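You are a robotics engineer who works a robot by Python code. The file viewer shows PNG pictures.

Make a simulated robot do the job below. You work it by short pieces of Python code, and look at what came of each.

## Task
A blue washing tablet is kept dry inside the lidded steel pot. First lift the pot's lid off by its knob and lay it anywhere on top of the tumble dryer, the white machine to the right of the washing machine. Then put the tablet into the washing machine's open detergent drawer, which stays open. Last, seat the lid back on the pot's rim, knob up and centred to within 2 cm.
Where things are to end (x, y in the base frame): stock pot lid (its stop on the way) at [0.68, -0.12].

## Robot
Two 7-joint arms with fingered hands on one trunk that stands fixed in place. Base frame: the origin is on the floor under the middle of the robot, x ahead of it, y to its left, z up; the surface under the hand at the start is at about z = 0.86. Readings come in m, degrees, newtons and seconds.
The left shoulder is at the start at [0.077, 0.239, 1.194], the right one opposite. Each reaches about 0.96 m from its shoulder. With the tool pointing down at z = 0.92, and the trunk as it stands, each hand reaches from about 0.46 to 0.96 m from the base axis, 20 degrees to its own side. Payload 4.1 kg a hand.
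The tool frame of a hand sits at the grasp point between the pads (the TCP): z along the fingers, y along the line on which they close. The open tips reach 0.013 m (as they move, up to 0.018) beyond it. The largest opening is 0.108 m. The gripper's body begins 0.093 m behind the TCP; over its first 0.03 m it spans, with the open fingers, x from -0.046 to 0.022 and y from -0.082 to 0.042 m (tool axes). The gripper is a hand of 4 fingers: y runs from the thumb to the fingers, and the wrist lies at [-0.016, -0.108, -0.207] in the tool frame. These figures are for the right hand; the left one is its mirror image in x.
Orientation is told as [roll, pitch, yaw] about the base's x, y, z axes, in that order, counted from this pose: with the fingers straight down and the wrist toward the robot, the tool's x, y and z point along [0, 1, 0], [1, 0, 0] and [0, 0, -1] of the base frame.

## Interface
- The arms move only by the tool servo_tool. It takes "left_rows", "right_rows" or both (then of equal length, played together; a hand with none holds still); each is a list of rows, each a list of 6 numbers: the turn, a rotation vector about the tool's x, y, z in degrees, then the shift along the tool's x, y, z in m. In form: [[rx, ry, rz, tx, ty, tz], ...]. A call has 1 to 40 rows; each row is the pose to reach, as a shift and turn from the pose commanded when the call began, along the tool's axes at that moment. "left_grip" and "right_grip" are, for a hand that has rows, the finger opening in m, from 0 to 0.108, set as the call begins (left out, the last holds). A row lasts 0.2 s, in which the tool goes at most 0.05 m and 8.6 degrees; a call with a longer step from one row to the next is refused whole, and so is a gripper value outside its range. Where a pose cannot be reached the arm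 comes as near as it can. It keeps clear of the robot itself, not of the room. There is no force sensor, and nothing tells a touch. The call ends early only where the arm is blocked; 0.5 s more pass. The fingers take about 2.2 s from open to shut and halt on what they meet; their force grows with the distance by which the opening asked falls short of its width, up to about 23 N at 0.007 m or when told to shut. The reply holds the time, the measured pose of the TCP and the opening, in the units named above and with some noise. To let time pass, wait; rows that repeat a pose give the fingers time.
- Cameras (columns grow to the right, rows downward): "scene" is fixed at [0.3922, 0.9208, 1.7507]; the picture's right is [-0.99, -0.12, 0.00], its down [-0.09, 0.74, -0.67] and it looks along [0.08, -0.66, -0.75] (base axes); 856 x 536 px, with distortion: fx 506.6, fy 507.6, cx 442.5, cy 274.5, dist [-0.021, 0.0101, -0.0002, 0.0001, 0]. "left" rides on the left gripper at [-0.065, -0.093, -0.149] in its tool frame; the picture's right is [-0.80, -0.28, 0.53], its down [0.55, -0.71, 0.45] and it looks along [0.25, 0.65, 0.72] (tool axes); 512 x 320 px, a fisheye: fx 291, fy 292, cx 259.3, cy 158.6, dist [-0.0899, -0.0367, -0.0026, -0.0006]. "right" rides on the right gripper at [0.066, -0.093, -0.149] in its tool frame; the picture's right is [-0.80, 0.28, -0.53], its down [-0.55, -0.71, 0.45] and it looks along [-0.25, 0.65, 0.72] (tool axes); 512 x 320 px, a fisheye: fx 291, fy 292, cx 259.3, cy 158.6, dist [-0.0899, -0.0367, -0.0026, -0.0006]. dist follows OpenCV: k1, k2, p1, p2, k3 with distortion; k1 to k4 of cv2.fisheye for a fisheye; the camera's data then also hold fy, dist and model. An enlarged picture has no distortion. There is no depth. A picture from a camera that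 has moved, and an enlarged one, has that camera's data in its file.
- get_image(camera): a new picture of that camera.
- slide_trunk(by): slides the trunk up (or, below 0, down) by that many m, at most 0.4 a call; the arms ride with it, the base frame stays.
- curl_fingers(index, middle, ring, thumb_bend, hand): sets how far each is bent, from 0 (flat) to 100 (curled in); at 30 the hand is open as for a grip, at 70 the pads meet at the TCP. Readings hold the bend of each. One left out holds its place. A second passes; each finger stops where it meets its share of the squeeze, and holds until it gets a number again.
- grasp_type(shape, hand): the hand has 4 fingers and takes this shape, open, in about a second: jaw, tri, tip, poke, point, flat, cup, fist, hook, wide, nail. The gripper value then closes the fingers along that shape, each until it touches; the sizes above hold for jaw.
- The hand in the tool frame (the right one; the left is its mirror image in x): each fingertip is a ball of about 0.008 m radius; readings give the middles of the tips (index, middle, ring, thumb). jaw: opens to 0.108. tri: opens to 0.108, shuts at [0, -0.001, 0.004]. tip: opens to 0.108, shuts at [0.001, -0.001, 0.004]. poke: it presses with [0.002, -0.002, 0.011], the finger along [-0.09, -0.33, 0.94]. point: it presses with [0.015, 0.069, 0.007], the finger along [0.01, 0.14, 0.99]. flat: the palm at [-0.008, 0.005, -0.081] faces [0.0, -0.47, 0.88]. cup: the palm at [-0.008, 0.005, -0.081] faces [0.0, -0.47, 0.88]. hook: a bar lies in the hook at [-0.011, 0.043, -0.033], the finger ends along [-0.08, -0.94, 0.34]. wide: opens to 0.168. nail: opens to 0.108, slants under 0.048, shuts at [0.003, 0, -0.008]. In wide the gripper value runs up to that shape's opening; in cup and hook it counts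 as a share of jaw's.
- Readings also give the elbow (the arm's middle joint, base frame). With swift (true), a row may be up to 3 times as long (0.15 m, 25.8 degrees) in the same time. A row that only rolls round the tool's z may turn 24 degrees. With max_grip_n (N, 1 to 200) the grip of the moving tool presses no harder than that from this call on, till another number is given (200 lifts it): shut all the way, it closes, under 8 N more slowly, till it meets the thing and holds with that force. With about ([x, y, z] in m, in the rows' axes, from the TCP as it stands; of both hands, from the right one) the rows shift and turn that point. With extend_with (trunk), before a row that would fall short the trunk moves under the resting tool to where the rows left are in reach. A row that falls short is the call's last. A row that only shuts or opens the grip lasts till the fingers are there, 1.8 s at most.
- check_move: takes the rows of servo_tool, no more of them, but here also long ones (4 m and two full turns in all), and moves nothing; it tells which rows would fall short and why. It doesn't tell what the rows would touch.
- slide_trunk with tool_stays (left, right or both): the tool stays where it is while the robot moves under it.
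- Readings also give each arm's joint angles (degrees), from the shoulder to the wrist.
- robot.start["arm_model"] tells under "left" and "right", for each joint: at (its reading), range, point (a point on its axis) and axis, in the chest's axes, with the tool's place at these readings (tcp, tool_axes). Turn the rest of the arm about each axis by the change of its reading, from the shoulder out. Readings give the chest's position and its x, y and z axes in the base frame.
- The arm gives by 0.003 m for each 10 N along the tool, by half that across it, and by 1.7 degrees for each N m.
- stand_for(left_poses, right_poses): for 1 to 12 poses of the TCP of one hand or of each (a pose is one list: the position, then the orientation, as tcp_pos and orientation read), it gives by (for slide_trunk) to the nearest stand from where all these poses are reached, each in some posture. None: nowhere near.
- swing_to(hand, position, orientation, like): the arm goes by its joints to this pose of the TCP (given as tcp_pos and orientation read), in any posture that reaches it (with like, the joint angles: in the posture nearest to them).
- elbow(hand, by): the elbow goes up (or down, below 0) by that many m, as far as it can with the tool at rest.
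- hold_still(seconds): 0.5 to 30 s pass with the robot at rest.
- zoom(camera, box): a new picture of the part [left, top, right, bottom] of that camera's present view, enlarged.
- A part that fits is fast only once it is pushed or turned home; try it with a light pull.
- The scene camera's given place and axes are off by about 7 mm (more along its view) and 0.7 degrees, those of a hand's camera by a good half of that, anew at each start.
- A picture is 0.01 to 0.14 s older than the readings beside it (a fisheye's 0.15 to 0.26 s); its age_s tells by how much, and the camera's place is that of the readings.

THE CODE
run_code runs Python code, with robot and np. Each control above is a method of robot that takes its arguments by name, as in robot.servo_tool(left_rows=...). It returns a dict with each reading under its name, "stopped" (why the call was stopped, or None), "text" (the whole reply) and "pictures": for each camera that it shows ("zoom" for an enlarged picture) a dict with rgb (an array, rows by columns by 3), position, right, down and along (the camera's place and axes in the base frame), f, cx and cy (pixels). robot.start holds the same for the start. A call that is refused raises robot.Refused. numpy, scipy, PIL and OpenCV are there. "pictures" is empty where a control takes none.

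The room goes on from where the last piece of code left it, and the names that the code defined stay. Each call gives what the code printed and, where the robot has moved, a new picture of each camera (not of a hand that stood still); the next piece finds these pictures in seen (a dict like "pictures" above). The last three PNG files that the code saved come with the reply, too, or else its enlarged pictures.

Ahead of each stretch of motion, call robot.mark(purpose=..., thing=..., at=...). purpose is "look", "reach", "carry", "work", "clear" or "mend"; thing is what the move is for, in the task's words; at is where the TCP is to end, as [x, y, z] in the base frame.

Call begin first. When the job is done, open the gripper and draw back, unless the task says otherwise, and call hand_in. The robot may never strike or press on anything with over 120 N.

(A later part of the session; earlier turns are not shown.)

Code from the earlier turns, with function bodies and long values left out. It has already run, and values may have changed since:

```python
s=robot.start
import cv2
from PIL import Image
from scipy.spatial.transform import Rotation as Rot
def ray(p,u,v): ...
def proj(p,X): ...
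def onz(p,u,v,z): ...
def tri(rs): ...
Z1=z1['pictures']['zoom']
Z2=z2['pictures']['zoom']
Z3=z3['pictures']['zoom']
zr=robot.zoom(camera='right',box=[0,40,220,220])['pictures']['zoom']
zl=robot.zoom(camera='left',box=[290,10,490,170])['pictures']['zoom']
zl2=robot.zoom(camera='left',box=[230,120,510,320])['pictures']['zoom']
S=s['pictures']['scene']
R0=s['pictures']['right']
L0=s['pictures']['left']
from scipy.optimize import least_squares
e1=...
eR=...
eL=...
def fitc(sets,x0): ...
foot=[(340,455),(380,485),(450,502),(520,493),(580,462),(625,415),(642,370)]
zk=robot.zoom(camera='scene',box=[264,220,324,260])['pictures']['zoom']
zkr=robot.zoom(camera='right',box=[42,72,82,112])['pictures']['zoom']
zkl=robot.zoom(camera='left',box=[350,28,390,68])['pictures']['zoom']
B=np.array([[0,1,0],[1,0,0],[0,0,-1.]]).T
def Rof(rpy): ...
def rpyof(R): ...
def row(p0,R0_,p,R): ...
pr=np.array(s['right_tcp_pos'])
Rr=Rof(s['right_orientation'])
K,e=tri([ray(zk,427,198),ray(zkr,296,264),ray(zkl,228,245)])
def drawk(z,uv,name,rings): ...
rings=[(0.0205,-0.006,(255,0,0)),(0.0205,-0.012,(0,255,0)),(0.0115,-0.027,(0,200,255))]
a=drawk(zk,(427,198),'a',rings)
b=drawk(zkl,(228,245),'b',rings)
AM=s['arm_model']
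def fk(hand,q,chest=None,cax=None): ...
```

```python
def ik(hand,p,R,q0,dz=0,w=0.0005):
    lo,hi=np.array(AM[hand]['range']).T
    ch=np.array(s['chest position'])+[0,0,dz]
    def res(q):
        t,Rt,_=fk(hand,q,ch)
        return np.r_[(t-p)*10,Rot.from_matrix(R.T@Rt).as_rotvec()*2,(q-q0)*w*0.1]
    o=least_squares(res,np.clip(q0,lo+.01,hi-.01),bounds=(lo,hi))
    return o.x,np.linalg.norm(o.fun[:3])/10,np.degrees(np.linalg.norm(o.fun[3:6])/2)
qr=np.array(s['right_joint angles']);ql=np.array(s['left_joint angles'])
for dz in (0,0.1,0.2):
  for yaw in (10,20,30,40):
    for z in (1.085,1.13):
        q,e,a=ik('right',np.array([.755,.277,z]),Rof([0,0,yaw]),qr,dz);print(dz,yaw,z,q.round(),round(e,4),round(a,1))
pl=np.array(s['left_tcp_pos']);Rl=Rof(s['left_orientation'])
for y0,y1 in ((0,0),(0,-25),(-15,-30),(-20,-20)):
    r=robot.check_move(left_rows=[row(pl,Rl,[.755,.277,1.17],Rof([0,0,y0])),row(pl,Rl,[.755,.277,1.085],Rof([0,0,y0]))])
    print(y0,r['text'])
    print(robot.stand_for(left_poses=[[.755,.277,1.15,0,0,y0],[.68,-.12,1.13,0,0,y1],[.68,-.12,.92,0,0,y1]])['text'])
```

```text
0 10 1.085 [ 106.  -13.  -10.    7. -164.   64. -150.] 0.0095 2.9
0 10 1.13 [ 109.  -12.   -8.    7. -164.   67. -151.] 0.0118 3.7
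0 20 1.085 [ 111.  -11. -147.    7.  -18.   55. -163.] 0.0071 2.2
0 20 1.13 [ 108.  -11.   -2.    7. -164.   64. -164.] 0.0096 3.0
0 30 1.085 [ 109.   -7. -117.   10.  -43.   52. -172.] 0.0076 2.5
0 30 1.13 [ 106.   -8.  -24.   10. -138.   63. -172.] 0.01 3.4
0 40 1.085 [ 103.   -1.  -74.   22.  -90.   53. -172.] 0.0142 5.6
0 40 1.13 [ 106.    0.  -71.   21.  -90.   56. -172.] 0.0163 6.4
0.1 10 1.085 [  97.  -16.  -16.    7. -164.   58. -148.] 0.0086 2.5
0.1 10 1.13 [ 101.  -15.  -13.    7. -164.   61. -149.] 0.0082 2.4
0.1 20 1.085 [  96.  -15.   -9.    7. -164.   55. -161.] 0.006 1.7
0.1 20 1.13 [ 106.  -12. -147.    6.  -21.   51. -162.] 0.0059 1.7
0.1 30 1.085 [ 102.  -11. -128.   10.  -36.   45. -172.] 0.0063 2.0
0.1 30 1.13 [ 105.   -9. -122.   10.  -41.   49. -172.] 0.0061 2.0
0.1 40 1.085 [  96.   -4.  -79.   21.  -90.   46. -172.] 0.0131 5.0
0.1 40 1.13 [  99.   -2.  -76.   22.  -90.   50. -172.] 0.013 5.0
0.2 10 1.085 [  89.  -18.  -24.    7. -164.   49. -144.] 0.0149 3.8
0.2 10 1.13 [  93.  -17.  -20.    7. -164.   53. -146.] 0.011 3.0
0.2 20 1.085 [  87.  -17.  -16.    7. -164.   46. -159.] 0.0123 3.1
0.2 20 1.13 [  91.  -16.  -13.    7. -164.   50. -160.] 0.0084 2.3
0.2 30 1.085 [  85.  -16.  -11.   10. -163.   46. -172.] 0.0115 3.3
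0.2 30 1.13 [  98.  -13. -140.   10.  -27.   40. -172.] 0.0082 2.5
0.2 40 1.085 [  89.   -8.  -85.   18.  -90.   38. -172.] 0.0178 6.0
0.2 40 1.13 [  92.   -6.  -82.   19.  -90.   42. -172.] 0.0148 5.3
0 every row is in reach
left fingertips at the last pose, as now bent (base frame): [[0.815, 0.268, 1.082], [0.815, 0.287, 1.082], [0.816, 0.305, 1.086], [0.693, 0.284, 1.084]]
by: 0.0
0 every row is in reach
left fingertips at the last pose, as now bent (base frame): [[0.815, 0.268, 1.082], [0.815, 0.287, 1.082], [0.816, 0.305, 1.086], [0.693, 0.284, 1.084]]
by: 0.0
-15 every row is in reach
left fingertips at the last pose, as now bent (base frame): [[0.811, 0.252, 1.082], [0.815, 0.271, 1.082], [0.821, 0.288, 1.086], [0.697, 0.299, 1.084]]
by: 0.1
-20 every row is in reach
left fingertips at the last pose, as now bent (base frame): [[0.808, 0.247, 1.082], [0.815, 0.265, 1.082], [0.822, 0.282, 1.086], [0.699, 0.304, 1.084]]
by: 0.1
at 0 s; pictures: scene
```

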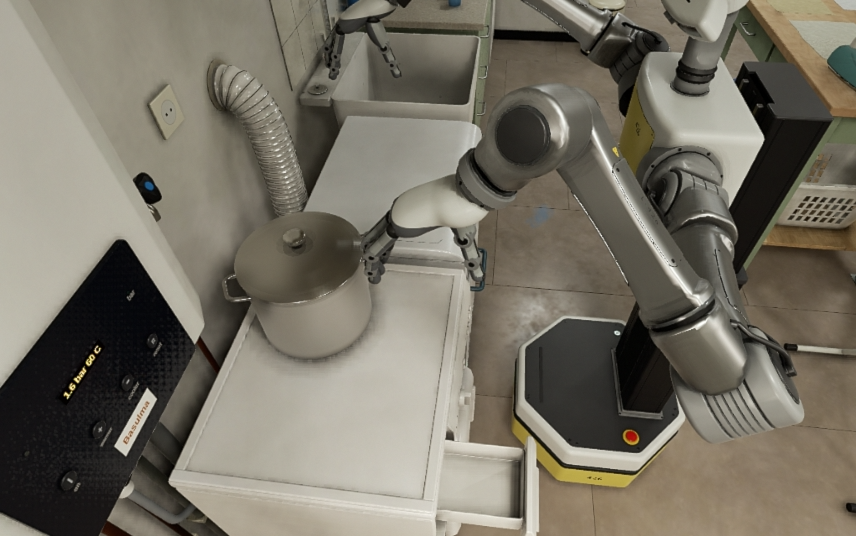

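```python
from scipy.spatial.transform import Slerp
from scipy.interpolate import PchipInterpolator
CMD={'left':(np.array(s['left_tcp_pos']),Rof([0,0,0])),'right':(np.array(s['right_tcp_pos']),Rof([0,0,0]))}
def path(hand,wps,v=0.04,w=7.0,n=None,start=None,ease=True):
    p0,R0_=start or CMD[hand]
    P=np.array([p0]+[np.array(a,float) for a,b in wps])
    Rs=[R0_]+[Rof(b) if np.ndim(b)==1 else b for a,b in wps]
    rv=np.array([Rot.from_matrix(R0_.T@R).as_rotvec() for R in Rs])
    seg=np.array([max(np.linalg.norm(P[i+1]-P[i])/v,np.degrees(np.linalg.norm(Rot.from_matrix(Rs[i].T@Rs[i+1]).as_rotvec()))/w,1e-3) for i in range(len(P)-1)])
    t=np.r_[0,np.cumsum(seg)]
    if len(P)>2:
        fp=PchipInterpolator(t,P);fr=PchipInterpolator(t,rv)
    else:
        fp=lambda u:P[0]+np.outer(u/t[-1],P[1]-P[0]);fr=lambda u:np.outer(u/t[-1],rv[1])
    u=np.linspace(0,t[-1],600);PP=fp(u);RR=fr(u)
    ds=np.maximum(np.linalg.norm(np.diff(PP,axis=0),axis=1)/v,np.degrees(np.linalg.norm(np.diff(RR,axis=0),axis=1))/w)+1e-9
    L=np.r_[0,np.cumsum(ds)]
    N=n or max(1,int(np.ceil(L[-1]+(2 if ease else 0))))
    sp=np.ones(N)
    if ease and N>=4: sp[0]=.4;sp[1]=.8;sp[-1]=.25;sp[-2]=.6
    c=np.cumsum(sp)/sp.sum()*L[-1]
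    uu=np.interp(c,L,u)
    return [(p,R0_@Rot.from_rotvec(r).as_matrix()) for p,r in zip(fp(uu),fr(uu))]
def rows(hand,poses): return [[float(x) for x in row(*CMD[hand],p,R)] for p,R in poses]
def show(r,h='left'):
    print('t',r.get('time'),'stopped',r['stopped'],{k:r[k] for k in r if k.startswith(h) or k.startswith('chest p')})
def go(left=None,right=None,**kw):
    global last
    a={}
    if left: a['left_rows']=rows('left',left)
    if right: a['right_rows']=rows('right',right)
    r=robot.servo_tool(**a,**kw);last=r
    for h,ps in (('left',left),('right',right)):
        if ps:
            CMD[h]=ps[-1];show(r,h)
            print(' err',(np.array(r[h+'_tcp_pos'])-ps[-1][0]).round(4))
    if r['stopped']: print(r['text'])
    return r
def chk(hand,poses): return robot.check_move(**{hand+'_rows':rows(hand,poses)})['text']
for y0,y1 in ((0,0),(0,-20),(10,0),(0,10)):
    ps=[(np.array(p),Rof(o)) for p,o in [([.755,.277,1.16],[0,0,y0]),([.755,.277,1.093],[0,0,y0]),([.75,.26,1.16],[0,0,y0]),([.70,0,1.15],[0,0,y1]),([.68,-.12,1.05],[0,0,y1]),([.68,-.12,.92],[0,0,y1])]]
    print(y0,y1,chk('left',ps))
    q=ql
    for p,R in ps:
        q,e,a=ik('left',p,R,q);print('   ',q.round(),round(e,4),fk('left',q)[2][3].round(2))
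for tgt,o in (([.55,-.42,1.27],[0,0,0]),([.55,-.42,1.27],[0,0,20])):
    print(chk('right',path('right',[(tgt,o)])))
```

```text
0 0 left hand would fall short: row 4, 5, 6 (row 4: the arm would meet the other arm; short by 0.054 m and 0.0 degrees; another posture of the arm reaches the last pose; with extend_with the robot looks for a place from which the rows are in reach)
left fingertips at the last pose, as now bent (base frame): [[0.74, -0.13, 0.917], [0.74, -0.111, 0.917], [0.741, -0.093, 0.921], [0.618, -0.114, 0.919]]
    [ 68.  47. -29.  92.  52. -98.  40.] 0.0 [0.41 0.44 1.16]
    [ 61.  46. -30.  95.  48. -93.  41.] 0.0 [0.4  0.44 1.12]
    [ 68.  46. -29.  94.  51. -99.  42.] 0.0 [0.42 0.43 1.16]
    [  78.   22.  -41.   95.   42. -109.   64.] 0.0 [0.47 0.27 1.16]
    [  75.    9.  -52.   87.   34. -103.   73.] 0.0 [0.46 0.18 1.11]
    [ 65.   9. -60.  84.  26. -92.  76.] 0.0 [0.44 0.2  1.04]
0 -20 left hand would fall short: row 4, 5, 6 (row 4: the arm would meet the other arm; short by 0.021 m and 2.0 degrees; another posture of the arm reaches the last pose; with extend_with the robot looks for a place from which the rows are in reach)
left fingertips at the last pose, as now bent (base frame): [[0.733, -0.15, 0.917], [0.74, -0.132, 0.917], [0.747, -0.116, 0.921], [0.624, -0.093, 0.919]]
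    [ 68.  47. -29.  92.  52. -98.  40.] 0.0 [0.41 0.44 1.16]
    [ 61.  46. -30.  95.  48. -93.  41.] 0.0 [0.4  0.44 1.12]
    [ 68.  46. -29.  94.  51. -99.  42.] 0.0 [0.42 0.43 1.16]
    [ 76.  26. -39.  97.  50. -99.  47.] 0.0 [0.47 0.29 1.15]
    [ 73.  13. -50.  91.  39. -93.  55.] 0.0 [0.46 0.21 1.11]
    [ 63.  12. -58.  88.  30. -82.  56.] 0.0 [0.43 0.22 1.04]
10 0 left hand would fall short: row 4, 5, 6 (row 4: the arm would meet the other arm; short by 0.058 m and 3.0 degrees; another posture of the arm reaches the last pose; with extend_with the robot looks for a place from which the rows are in reach)
left fingertips at the last pose, as now bent (base frame): [[0.74, -0.13, 0.917], [0.74, -0.111, 0.917], [0.741, -0.093, 0.921], [0.618, -0.114, 0.919]]
    [  69.   46.  -31.   92.   47. -102.   49.] 0.0 [0.42 0.43 1.16]
    [ 62.  46. -32.  95.  44. -97.  51.] 0.0 [0.4  0.44 1.12]
    [  69.   45.  -31.   94.   47. -103.   51.] 0.0 [0.42 0.42 1.16]
    [  78.   23.  -42.   95.   43. -109.   64.] 0.0 [0.47 0.27 1.16]
    [  76.   10.  -52.   87.   34. -103.   73.] 0.0 [0.46 0.19 1.11]
    [ 66.   9. -61.  85.  26. -92.  76.] 0.0 [0.44 0.2  1.05]
0 10 left hand would fall short: row 4, 5, 6 (row 4: the arm would meet the other arm; short by 0.068 m and 3.0 degrees; another posture of the arm reaches the last pose; with extend_with the robot looks for a place from which the rows are in reach)
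left fingertips at the last pose, as now bent (base frame): [[0.741, -0.119, 0.917], [0.737, -0.1, 0.917], [0.735, -0.082, 0.921], [0.618, -0.124, 0.919]]
    [ 68.  47. -29.  92.  52. -98.  40.] 0.0 [0.41 0.44 1.16]
    [ 61.  46. -30.  95.  48. -93.  41.] 0.0 [0.4  0.44 1.12]
    [ 68.  46. -29.  94.  51. -99.  42.] 0.0 [0.42 0.43 1.16]
    [  79.   20.  -42.   93.   39. -114.   72.] 0.0 [0.47 0.25 1.16]
    [  76.    7.  -52.   84.   32. -108.   80.] 0.0 [0.46 0.17 1.12]
    [ 66.   6. -61.  81.  25. -98.  84.] 0.0 [0.43 0.18 1.05]
every row is in reach
right fingertips at the last pose, as now bent (base frame): [[0.61, -0.413, 1.267], [0.611, -0.432, 1.267], [0.611, -0.45, 1.271], [0.488, -0.429, 1.269]]
right hand would fall short: row 12, 13, 14 (row 12: joint 7 at its end (1 is at the shoulder); short by 0.011 m and 1.0 degrees; another posture of the arm reaches the last pose; with extend_with the robot looks for a place from which the rows are in reach)
right fingertips at the last pose, as now bent (base frame): [[0.603, -0.392, 1.267], [0.61, -0.41, 1.267], [0.617, -0.427, 1.271], [0.494, -0.449, 1.269]]
at 0 s; pictures: scene
```

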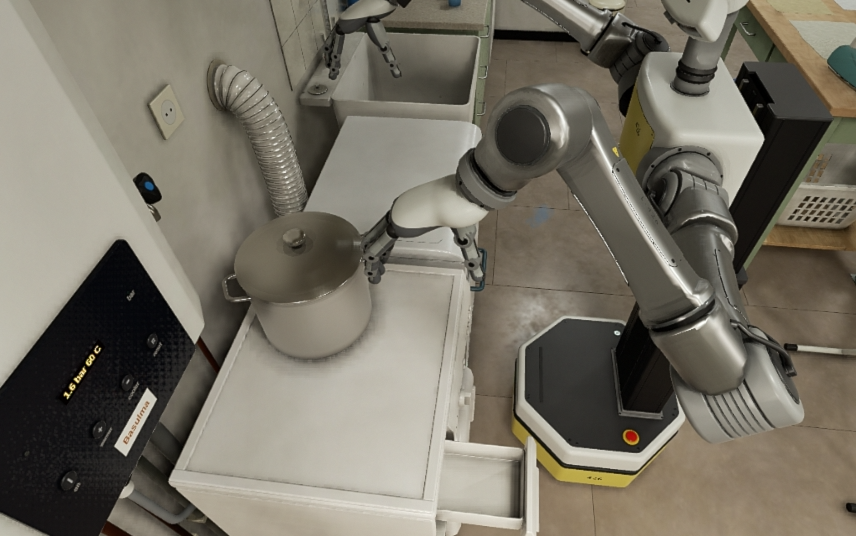

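```python
robot.mark(purpose='reach',thing="pot's lid, by its knob",at=[0.755,0.277,1.094])
r=robot.grasp_type(shape='tri',hand='left');show(r)
lp=path('left',[([.70,.315,1.21],[0,0,0]),([.755,.277,1.145],[0,0,0])],n=14)
rp=path('right',[([.55,-.42,1.27],[0,0,0])],n=14)
r=go(left=lp,right=rp,left_grip=0.075)
```

```text
t 0.9 stopped None {'left_tcp_pos': [0.4672, 0.4983, 1.2857], 'left_orientation': [-0.2, 0.1, 0.0], 'left_opening': 0.1052, 'left_shape': 'tri', 'left_bend': [30.0, 30.0, 93.0, 31.0], 'left_fingertips': [[-0.0104, 0.0608, 0.0042], [0.0103, 0.0613, 0.0039], [0.0266, -0.0072, -0.0573], [0.0072, -0.0614, 0.0023]], 'left_joint angles': [18.6, 96.6, 28.6, 116.0, 97.4, -96.8, 33.8], 'left_elbow': [0.1207, 0.615, 1.2625], 'chest position': [0.0035, 0.0021, 1.1926]}
t 5.2 stopped None {'left_tcp_pos': [0.7544, 0.2761, 1.1458], 'left_orientation': [-0.1, 0.1, 0.0], 'left_opening': 0.0762, 'left_shape': 'tri', 'left_bend': [42.0, 42.0, 95.0, 41.0], 'left_fingertips': [[-0.0085, 0.0452, 0.0045], [0.0091, 0.045, 0.0044], [0.0273, -0.0069, -0.0609], [0.0041, -0.0453, 0.0024]], 'left_joint angles': [70.2, 54.8, -40.1, 95.4, 59.2, -89.7, 46.1], 'left_elbow': [0.3948, 0.4704, 1.1947], "left joints allow a turn about the tool's z of": [100.0, -120.0], 'chest position': [0.0056, -0.0015, 1.1931]}
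 err [-0.0006 -0.0009  0.0008]
t 5.2 stopped None {'right_tcp_pos': [0.5493, -0.4204, 1.272], 'right_orientation': [-0.1, 0.1, 0.0], 'right_opening': 0.1076, 'right_shape': 'jaw', 'right_bend': [30.0, 30.0, 30.0, 30.0], 'right_fingertips': [[0.0096, 0.0615, 0.0043], [-0.0097, 0.0626, 0.0042], [-0.0281, 0.0622, 0.0002], [-0.0072, -0.0612, 0.0022]], 'right_joint angles': [85.1, 98.0, -52.3, 95.0, -83.4, 82.7, -158.5], 'right_elbow': [0.1795, -0.5823, 1.3372], "right joints allow a turn about the tool's z of": [130.0, -10.0], 'chest position': [0.0056, -0.0015, 1.1931]}
 err [-0.0007 -0.0004  0.002 ]
at 5 s; pictures: scene, right, left
```

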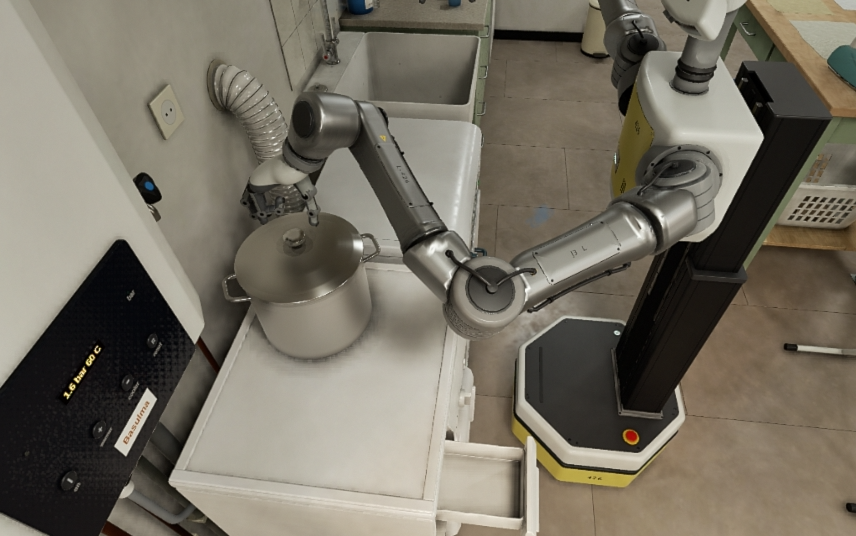

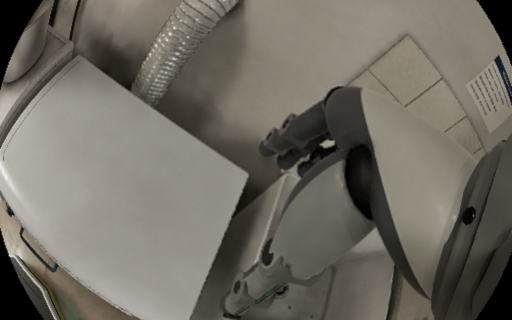

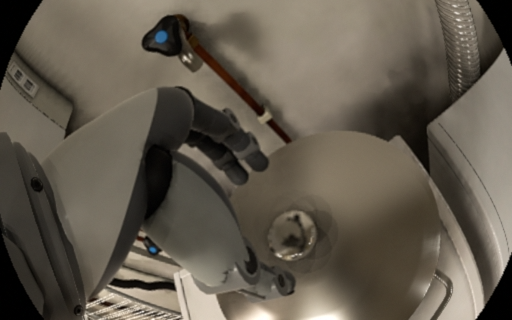

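```python
P1=dict(seen)
za=robot.zoom(camera='left',box=[232,175,352,295])['pictures']['zoom']
zb=robot.zoom(camera='scene',box=[230,170,350,260])['pictures']['zoom']
zd=robot.zoom(camera='right',box=[0,30,290,320])['pictures']['zoom']
print(proj(za,K),proj(zb,K))
tp=np.array(last['left_tcp_pos']);Rt=Rof(last['left_orientation'])
print(proj(zb,tp+np.array(last['left_fingertips'])@Rt.T))
print(proj(za,tp+np.array(last['left_fingertips'])@Rt.T))
```

```text
[[239.28798667 211.9460852 ]] [[436.61835457 378.6274261 ]]
[[272.70189241 245.54532426]
 [252.54657615 283.84261763]
 [344.53834993 167.47778977]
 [547.00626787 291.90420325]]
[[ 102.78320525  -51.40434184]
 [  36.31063515   -4.99610259]
 [-258.59842889  151.70822425]
 [ 194.1331062   413.50813482]]
at 5 s; pictures: 042_zoom.png, 043_zoom.png, 044_zoom.png
```

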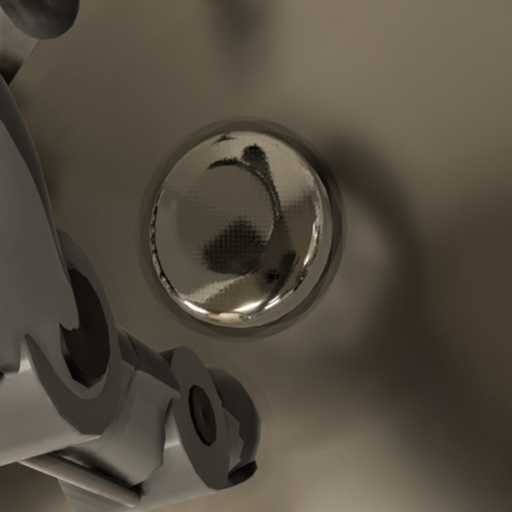

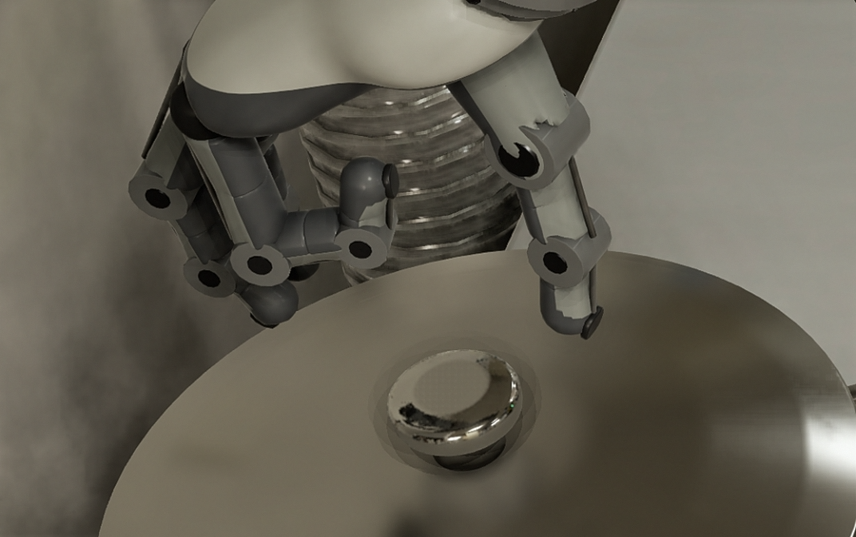

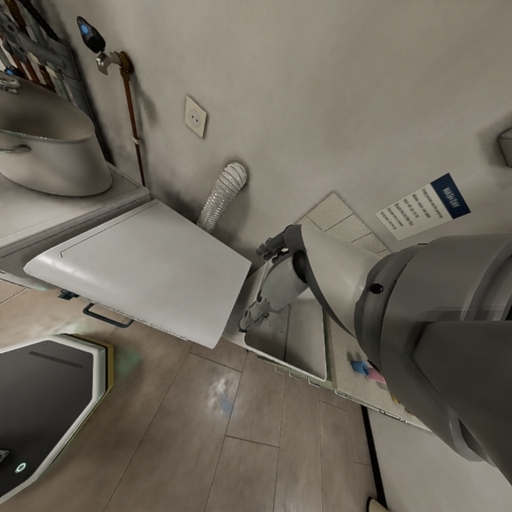

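```python
def corr(p,x):
    q=dict(p);A=np.array([p['right'],p['down'],p['along']]).T
    q['position']=np.array(p['position'])+A@x[:3]
    A2=A@Rot.from_rotvec(x[3:]).as_matrix()
    q['right'],q['down'],q['along']=A2.T
    return q
OBS=[] # (cam,pic,name,u,v,sigma_px)
def ob(c,p,n,u,v,sg): OBS.append((c,p,n,u,v,sg))
ob('s',zk,'knob',427,198,4);ob('r',zkr,'knob',296,264,4);ob('l',zkl,'knob',228,245,5);ob('l',za,'knob',226,217,4)
ob('s',S,'sock',169,111,1);ob('r',R0,'sock',287,36,1);ob('l',zl,'sock',122,234,1.5);ob('r',zd,'sock',194,118,1.5)
ob('s',Z3,'dBR',293,67,2);ob('l',zl,'dBR',440,206,2);ob('r',P1['right'],'dBR',249,174,1);ob('r',R0,'dBR',350,276,1)
ob('r',R0,'dBL',174,175,1);ob('r',P1['right'],'dBL',80,55,1);ob('l',P1['left'],'dBL',428,125,1.5)
ob('s',S,'valve',149,186,1);ob('r',zr,'valve',329,257,1);ob('l',zl,'valve',40,320,1.5);ob('l',P1['left'],'valve',161,37,1);ob('r',zd,'valve',86,27,1.5)
ob('s',S,'wBL',170,482,1.5);ob('r',zr,'wBL',158,299,2);ob('l',L0,'wBL',252,158,1.5)
ob('s',Z2,'wFL',167,440,6);ob('l',zl2,'wFL',97,186,2)
FIX={}
ft=tp+np.array(last['left_fingertips'])@Rt.T
FIX['th1']=ft[3];FIX['mi1']=ft[1];FIX['ri1']=ft[2]
ob('s',zb,'th1',568,308,5);ob('s',zb,'mi1',272,301,5);ob('s',zb,'ri1',364,182,5)
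ob('l',za,'th1',208,418,10)
def bundle():
    global CX,PT
    names=sorted({o[2] for o in OBS if o[2] not in FIX})
    x0=np.r_[np.zeros(18),np.concatenate([tri([ray(o[1],o[3],o[4]) for o in OBS if o[2]==n])[0] for n in names])]
    def unpack(x): return {c:x[6*i:6*i+6] for i,c in enumerate('slr')},{**FIX,**{n:x[18+3*i:21+3*i] for i,n in enumerate(names)}}
    def res(x):
        C,P=unpack(x);r=[]
        for c,p,n,u,v,sg in OBS: r+=list((proj(corr(p,C[c]),P[n])[0]-[u,v])/sg)
        r+=list(C['s']/np.array([.005,.005,.008,.009,.009,.009]))
        for c in 'lr': r+=list(C[c]/np.array([.003,.003,.004,.005,.005,.005]))
        return np.array(r)
    o=least_squares(res,x0,loss='soft_l1',x_scale=0.01);CX,PT=unpack(o.x)
    for c in CX: print(c,CX[c][:3].round(4),np.degrees(CX[c][3:]).round(2))
    for n in names: print(n,PT[n].round(4))
    print([(ob_[0],ob_[2],o.fun[2*i:2*i+2].round(1).tolist()) for i,ob_ in enumerate(OBS) if np.abs(o.fun[2*i:2*i+2]).max()>1.5])
bundle()
```

```text
s [-0.0026  0.0009  0.0047] [ 0.28 -0.31  0.32]
l [-0.0008 -0.0017 -0.0022] [-0.04 -0.28 -0.04]
r [-0.001  -0.     -0.0051] [ 0.03 -0.13 -0.11]
dBL [0.898  0.0494 0.8552]
dBR [ 0.8972 -0.5378  0.859 ]
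knob [0.7544 0.2784 1.1042]
sock [1.0876 0.0322 1.1937]
valve [0.9806 0.2971 1.2116]
wBL [0.9161 0.6591 0.8541]
wFL [0.4496 0.6538 0.8566]
[]
at 5 s; pictures: none, as the robot has not moved
```

```python
robot.mark(purpose='reach',thing="pot's lid, by its knob",at=[0.755,0.278,1.093])
G1=np.array([.755,.278,1.0925])
r=go(left=path('left',[(G1,[0,0,0])],v=0.025))
r=go(left=[CMD['left']],left_grip=0.0)
zb=robot.zoom(camera='scene',box=[244,195,344,270])['pictures']['zoom']
za=robot.zoom(camera='left',box=[200,150,330,280])['pictures']['zoom']
```

```text
t 6.6 stopped None {'left_tcp_pos': [0.753, 0.2774, 1.0936], 'left_orientation': [-0.1, 0.1, 0.0], 'left_opening': 0.0762, 'left_shape': 'tri', 'left_bend': [42.0, 42.0, 95.0, 41.0], 'left_fingertips': [[-0.0085, 0.0452, 0.0045], [0.0091, 0.045, 0.0044], [0.0273, -0.0069, -0.0609], [0.0041, -0.0453, 0.0024]], 'left_joint angles': [64.5, 54.8, -41.6, 98.2, 55.6, -85.5, 48.0], 'left_elbow': [0.3853, 0.478, 1.1641], "left joints allow a turn about the tool's z of": [100.0, -130.0], 'chest position': [0.0047, -0.0015, 1.1978]}
 err [-0.002  -0.0006  0.0011]
t 10.3 stopped None {'left_tcp_pos': [0.7537, 0.2771, 1.0937], 'left_orientation': [0.0, 0.2, 0.0], 'left_opening': 0.0279, 'left_shape': 'tri', 'left_bend': [59.0, 59.0, 100.0, 61.0], 'left_fingertips': [[-0.0099, 0.0226, 0.0043], [0.0099, 0.0234, 0.0048], [0.0273, -0.0045, -0.071], [0.0006, -0.0192, 0.0023]], 'left_joint angles': [64.6, 54.7, -41.6, 98.1, 55.6, -85.5, 48.0], 'left_elbow': [0.3819, 0.4751, 1.1647], "left joints allow a turn about the tool's z of": [100.0, -130.0], 'chest position': [0.005, -0.0014, 1.1978]}
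 err [-0.0013 -0.0009  0.0012]
at 10 s; pictures: scene, left, 047_zoom.png, 048_zoom.png
```

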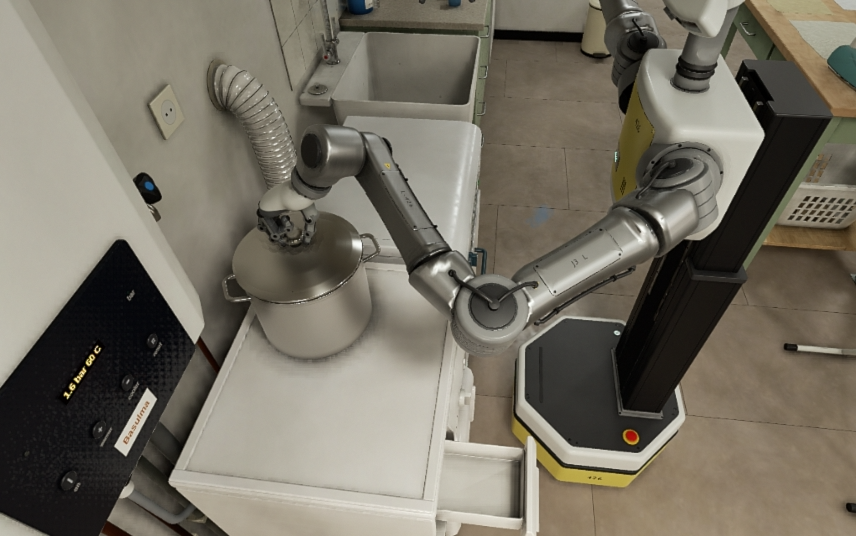

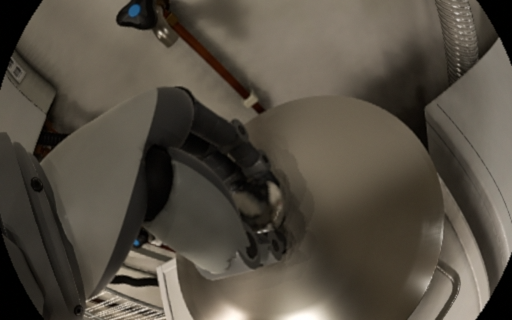

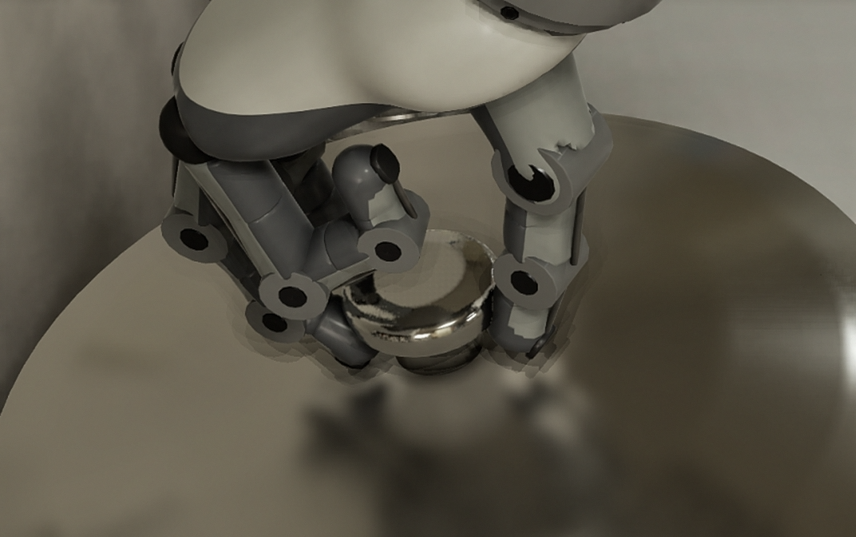

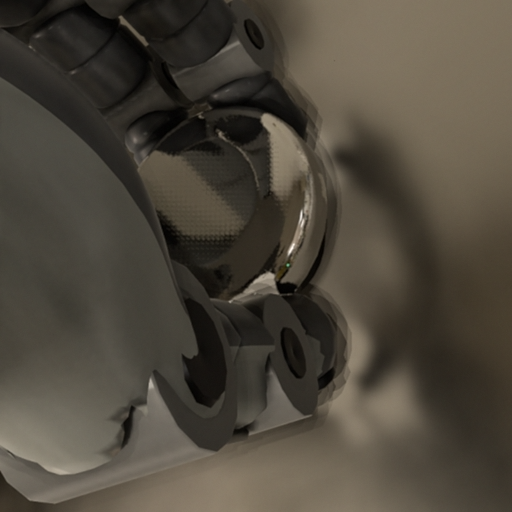

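```python
P2=dict(seen);R2=last
ps=path('left',[([.755,.278,1.135],[0,0,0]),([.745,.22,1.17],[0,0,-3]),([.70,0.0,1.15],[0,0,-14]),([.68,-.11,1.04],[0,0,-20]),([.68,-.12,.955],[0,0,-20])],v=0.033)
t=chk('left',ps);print(len(ps),t)
if 'every row' in t:
    robot.mark(purpose='carry',thing="pot's lid",at=[0.68,-0.12,0.91])
    r=go(left=ps)
```

```text
20 every row is in reach
left fingertips at the last pose, as now bent (base frame): [[0.697, -0.138, 0.952], [0.704, -0.12, 0.952], [0.684, -0.094, 1.027], [0.662, -0.113, 0.954]]
t 14.8 stopped None {'left_tcp_pos': [0.6791, -0.1213, 0.9557], 'left_orientation': [-0.1, -0.1, -19.9], 'left_opening': 0.0282, 'left_shape': 'tri', 'left_bend': [60.0, 59.0, 100.0, 60.0], 'left_fingertips': [[-0.0105, 0.0217, 0.0049], [0.0099, 0.0234, 0.0048], [0.0273, -0.0045, -0.071], [0.0006, -0.0192, 0.0023]], 'left_joint angles': [70.3, 17.7, -64.1, 92.3, 38.1, -80.7, 63.9], 'left_elbow': [0.4543, 0.2466, 1.0968], "left joints allow a turn about the tool's z of": [110.0, -100.0], 'chest position': [0.0066, -0.003, 1.1994]}
 err [-0.0009 -0.0013  0.0007]
at 15 s; pictures: scene, left
```

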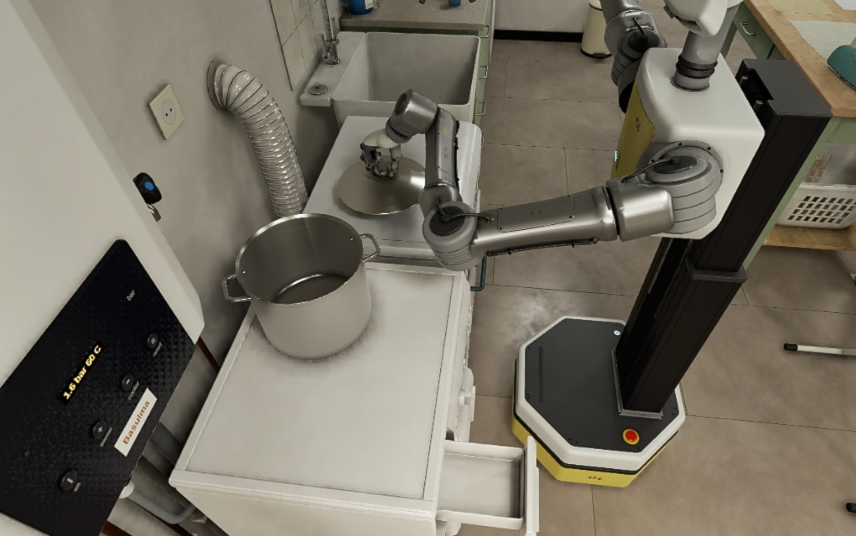

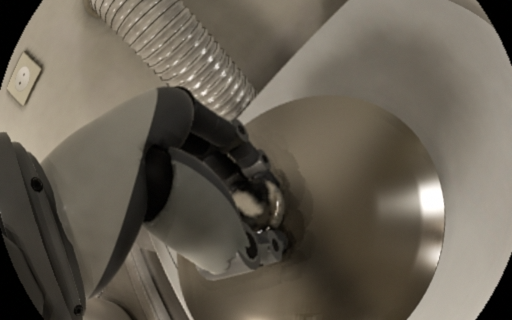

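```python
P3=dict(seen);R3=last
zc=robot.zoom(camera='scene',box=[320,130,450,230])['pictures']['zoom']
zp=robot.zoom(camera='scene',box=[215,200,390,320])['pictures']['zoom']
ze=robot.zoom(camera='right',box=[20,70,150,200])['pictures']['zoom']
```

```text
at 15 s; pictures: 053_zoom.png, 054_zoom.png, 055_zoom.png
```

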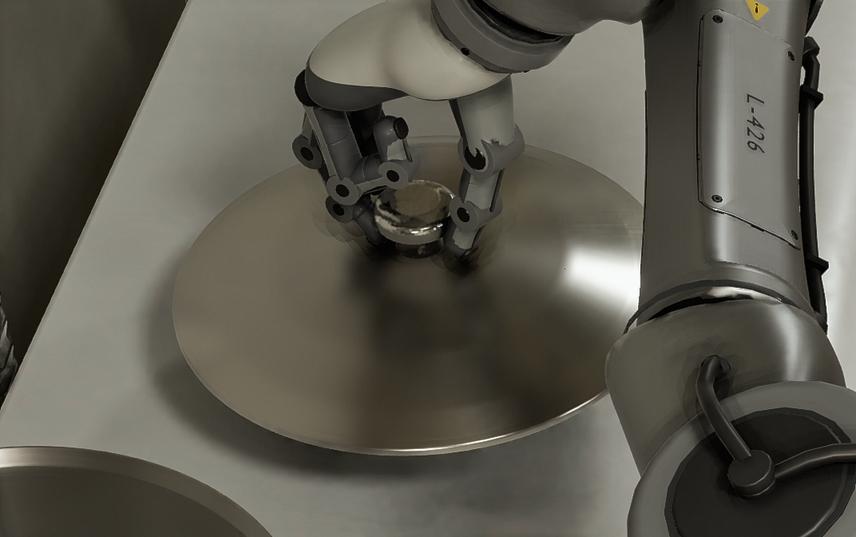

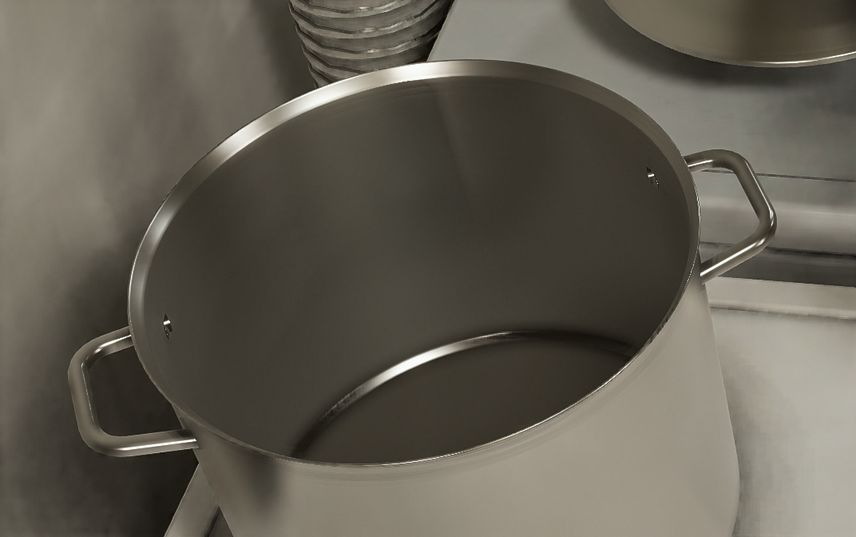

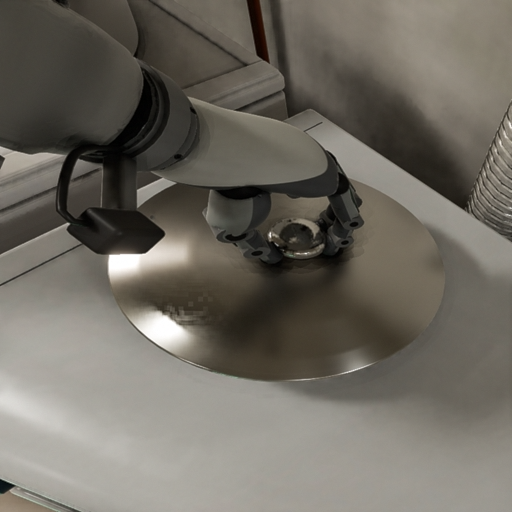

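```python
def fitc3(sets,x0,tilt=True):
    def res(x):
        n=np.array([x[4],x[5],1.]) if tilt else np.array([0,0,1.]);n/=np.linalg.norm(n);r=[]
        for p,pts in sets:
            for u,v in pts:
                o,d=ray(p,u,v);X=o+d*((x[:3]-o)@n)/(d@n);r.append(np.linalg.norm(X-x[:3])-x[3])
        return r+[x[4]*1e-4,x[5]*1e-4]
    o=least_squares(res,list(x0)+[0,0]);return o.x.round(4),np.std(o.fun).round(5)
ec=[(173,300),(185,255),(220,213),(270,178),(560,155),(610,180),(640,205),(605,395),(560,420),(480,446),(400,455),(320,447),(250,420),(200,377),(180,338)]
ee=[(108,265),(120,305),(150,338),(200,366),(280,380),(350,372),(400,350),(435,315),(445,275),(432,235),(400,203),(365,184)]
print('lid',fitc3([(corr(zc,CX['s']),ec),(corr(ze,CX['r']),ee)],[.68,-.12,.91,.123]))
print('knob',tri([ray(corr(zc,CX['s']),414,201),ray(corr(ze,CX['r']),297,233)]))
print('lid at start',fitc3([(corr(Z1,CX['s']),e1),(corr(zr,CX['r']),eR),(corr(zl,CX['l']),eL)],[.75,.27,1.05,.123],False))
ep=[(128,305),(140,245),(180,183),(240,130),(320,87),(400,66),(470,60),(550,68),(620,96),(675,145),(700,210),(696,270),(665,330),(600,392),(520,436),(440,459),(370,466),(280,458),(210,432),(160,392),(135,350)]
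for z in (1.04,1.045,1.05,1.055):
    P=np.array([onz(corr(zp,CX['s']),u,v,z) for u,v in ep])
    o=least_squares(lambda x:np.hypot(P[:,0]-x[0],P[:,1]-x[1])-x[2],[.75,.27,.11]);print(z,o.x,o.fun.std())
# camera body in the tool frame
tp=np.array(R3['left_tcp_pos']);Rt=Rof(R3['left_orientation'])
print(proj(corr(ze,CX['r']),tp+Rt@np.array([-.065,-.093,-.149])),np.linalg.norm(tp+Rt@np.array([-.065,-.093,-.149])-ze['position']),ze['f'],ze['cx'],ze['cy'])
```

```text
lid (array([ 0.6843, -0.1232,  0.9195,  0.1218, -0.0061,  0.0255]), np.float64(0.00097))
knob (array([ 0.68335574, -0.12195076,  0.97065687]), [0.0005554393076893462, 0.0005554393076896249])
lid at start (array([0.7561, 0.2781, 1.0535, 0.122 , 0.    , 0.    ]), np.float64(0.00167))
1.04 [0.75956536 0.26879405 0.12319644] 0.0004422926200999225
1.045 [0.75698583 0.27339306 0.12232465] 0.00043916279131823977
1.05 [0.75440629 0.27799208 0.12145287] 0.00043603296253654254
1.055 [0.75182676 0.28259109 0.12058108] 0.000432903133754865
[[150.29603632 237.30364372]] 0.393475100540497 465.4 698.7 331.0
at 15 s; pictures: none, as the robot has not moved
```

```python
robot.mark(purpose='carry',thing="pot's lid",at=[0.68,-0.12,0.896])
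r=go(left=path('left',[([.68,-.12,.896],[0,0,-20])],v=0.018))
zc=robot.zoom(camera='scene',box=[320,140,450,240])['pictures']['zoom']
ze=robot.zoom(camera='right',box=[20,70,150,200])['pictures']['zoom']
```

```text
t 16.5 stopped None {'left_tcp_pos': [0.6787, -0.1205, 0.9082], 'left_orientation': [-0.1, -0.1, -20.0], 'left_opening': 0.0286, 'left_shape': 'tri', 'left_bend': [60.0, 59.0, 100.0, 60.0], 'left_fingertips': [[-0.0105, 0.0217, 0.0049], [0.0099, 0.0234, 0.0048], [0.0273, -0.0045, -0.071], [0.0006, -0.0192, 0.0023]], 'left_joint angles': [66.4, 16.2, -66.4, 89.1, 34.3, -76.5, 63.5], 'left_elbow': [0.4423, 0.2415, 1.0633], "left joints allow a turn about the tool's z of": [100.0, -90.0], 'chest position': [0.0023, -0.0006, 1.1995]}
 err [-0.0013 -0.0005  0.0122]
at 16 s; pictures: scene, left, 057_zoom.png, 058_zoom.png
```

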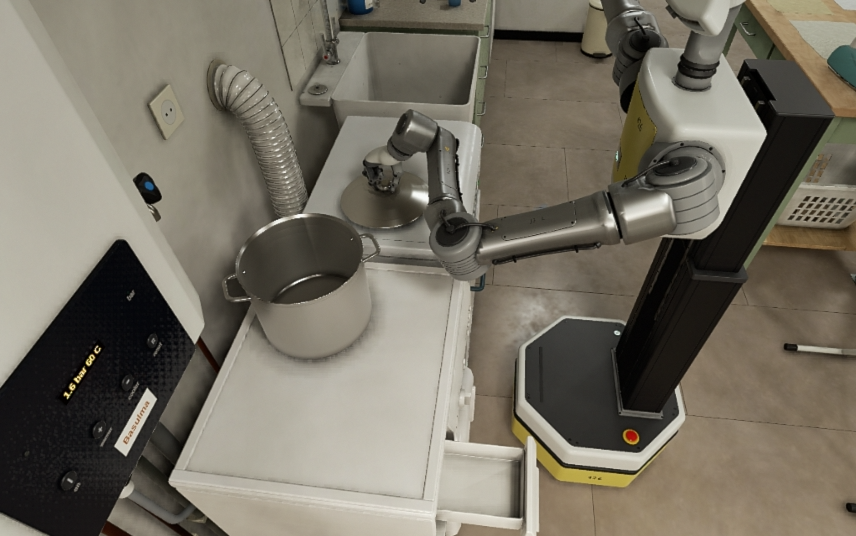

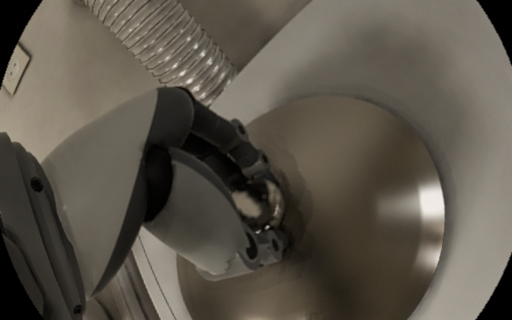

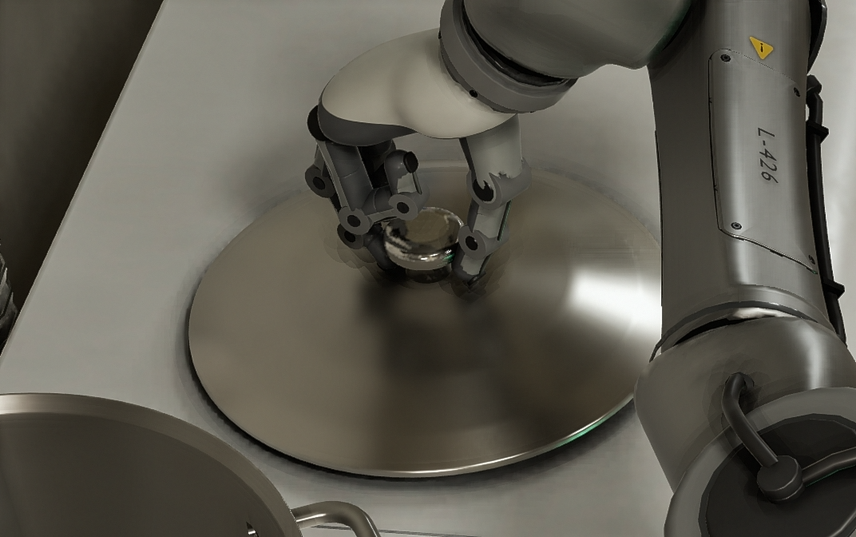

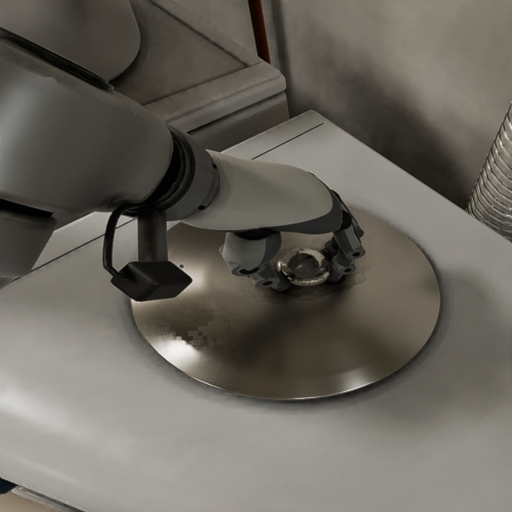

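```python
P4=dict(seen);R4=last;ZC4=zc;ZE4=ze
robot.mark(purpose='clear',thing="pot's lid",at=[0.68,-0.12,0.96])
r=go(left=[(np.array([.68,-.1205,.9105]),Rof([0,0,-20]))]*4,left_grip=0.066)
print(r['left_opening'])
ps=path('left',[([.68,-.12,.965],[0,0,-20]),([.70,0.0,1.09],[0,2,-14]),([.745,.19,1.125],[0,6,-4]),([.765,.29,1.11],[0,8,0])],v=0.04)
t=chk('left',ps);print(len(ps),t)
if 'every row' in t and r['left_opening']>0.055:
    robot.mark(purpose='reach',thing="blue washing tablet",at=[0.765,0.29,1.11])
    r=go(left=ps)
```

```text
t 18.3 stopped None {'left_tcp_pos': [0.6791, -0.1194, 0.9132], 'left_orientation': [-0.1, -0.2, -20.0], 'left_opening': 0.0665, 'left_shape': 'tri', 'left_bend': [46.0, 46.0, 95.0, 45.0], 'left_fingertips': [[-0.0086, 0.0406, 0.0045], [0.0093, 0.042, 0.0041], [0.0268, -0.0077, -0.0609], [0.0041, -0.04, 0.0028]], 'left_joint angles': [66.6, 16.4, -66.1, 90.0, 34.2, -77.4, 63.8], 'left_elbow': [0.4455, 0.2431, 1.0687], "left joints allow a turn about the tool's z of": [100.0, -100.0], 'chest position': [0.0044, -0.0017, 1.2009]}
 err [-0.0009  0.0011  0.0027]
0.0665
16 every row is in reach
left fingertips at the last pose, as now bent (base frame): [[0.804, 0.28, 1.102], [0.804, 0.298, 1.102], [0.764, 0.316, 1.172], [0.723, 0.293, 1.114]]
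t 22.0 stopped None {'left_tcp_pos': [0.7644, 0.2883, 1.1131], 'left_orientation': [0.0, 7.9, 0.1], 'left_opening': 0.0665, 'left_shape': 'tri', 'left_bend': [46.0, 46.0, 95.0, 45.0], 'left_fingertips': [[-0.0099, 0.0412, 0.0032], [0.0093, 0.042, 0.0041], [0.0268, -0.0077, -0.0609], [0.0041, -0.04, 0.0028]], 'left_joint angles': [71.2, 52.7, -42.9, 87.0, 63.4, -90.5, 41.6], 'left_elbow': [0.4035, 0.4547, 1.1934], "left joints allow a turn about the tool's z of": [80.0, -100.0], 'chest position': [0.005, -0.001, 1.1983]}
 err [-0.0006 -0.0017  0.0031]
at 22 s; pictures: scene, left
```

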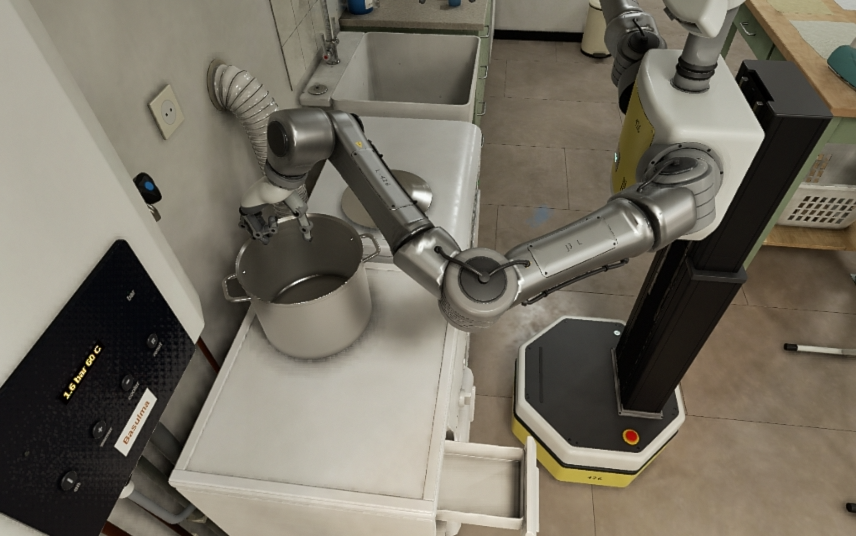

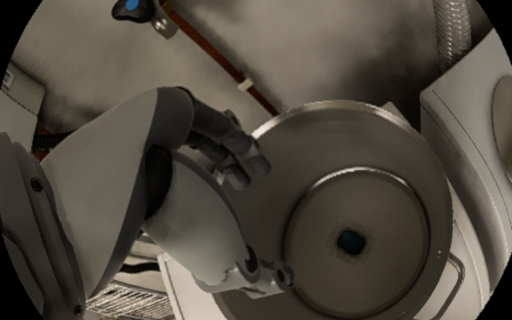

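```python
P5=dict(seen);R5=last
zt=robot.zoom(camera='left',box=[322,212,380,270])['pictures']['zoom']
zq=robot.zoom(camera='left',box=[220,90,460,320])['pictures']['zoom']
zs=robot.zoom(camera='scene',box=[200,90,440,280])['pictures']['zoom']
im=zt['rgb'].astype(float);im=(255*(im/ im.max())**0.6).astype(np.uint8)
Image.fromarray(im).resize((1024,1024),Image.BICUBIC).save('t.png')
Image.fromarray(zq['rgb']).resize((1024,1024),Image.BICUBIC).save('q.png')
Image.fromarray(zs['rgb']).save('s.png')
```

```text
at 22 s; pictures: t.png, q.png, s.png
```

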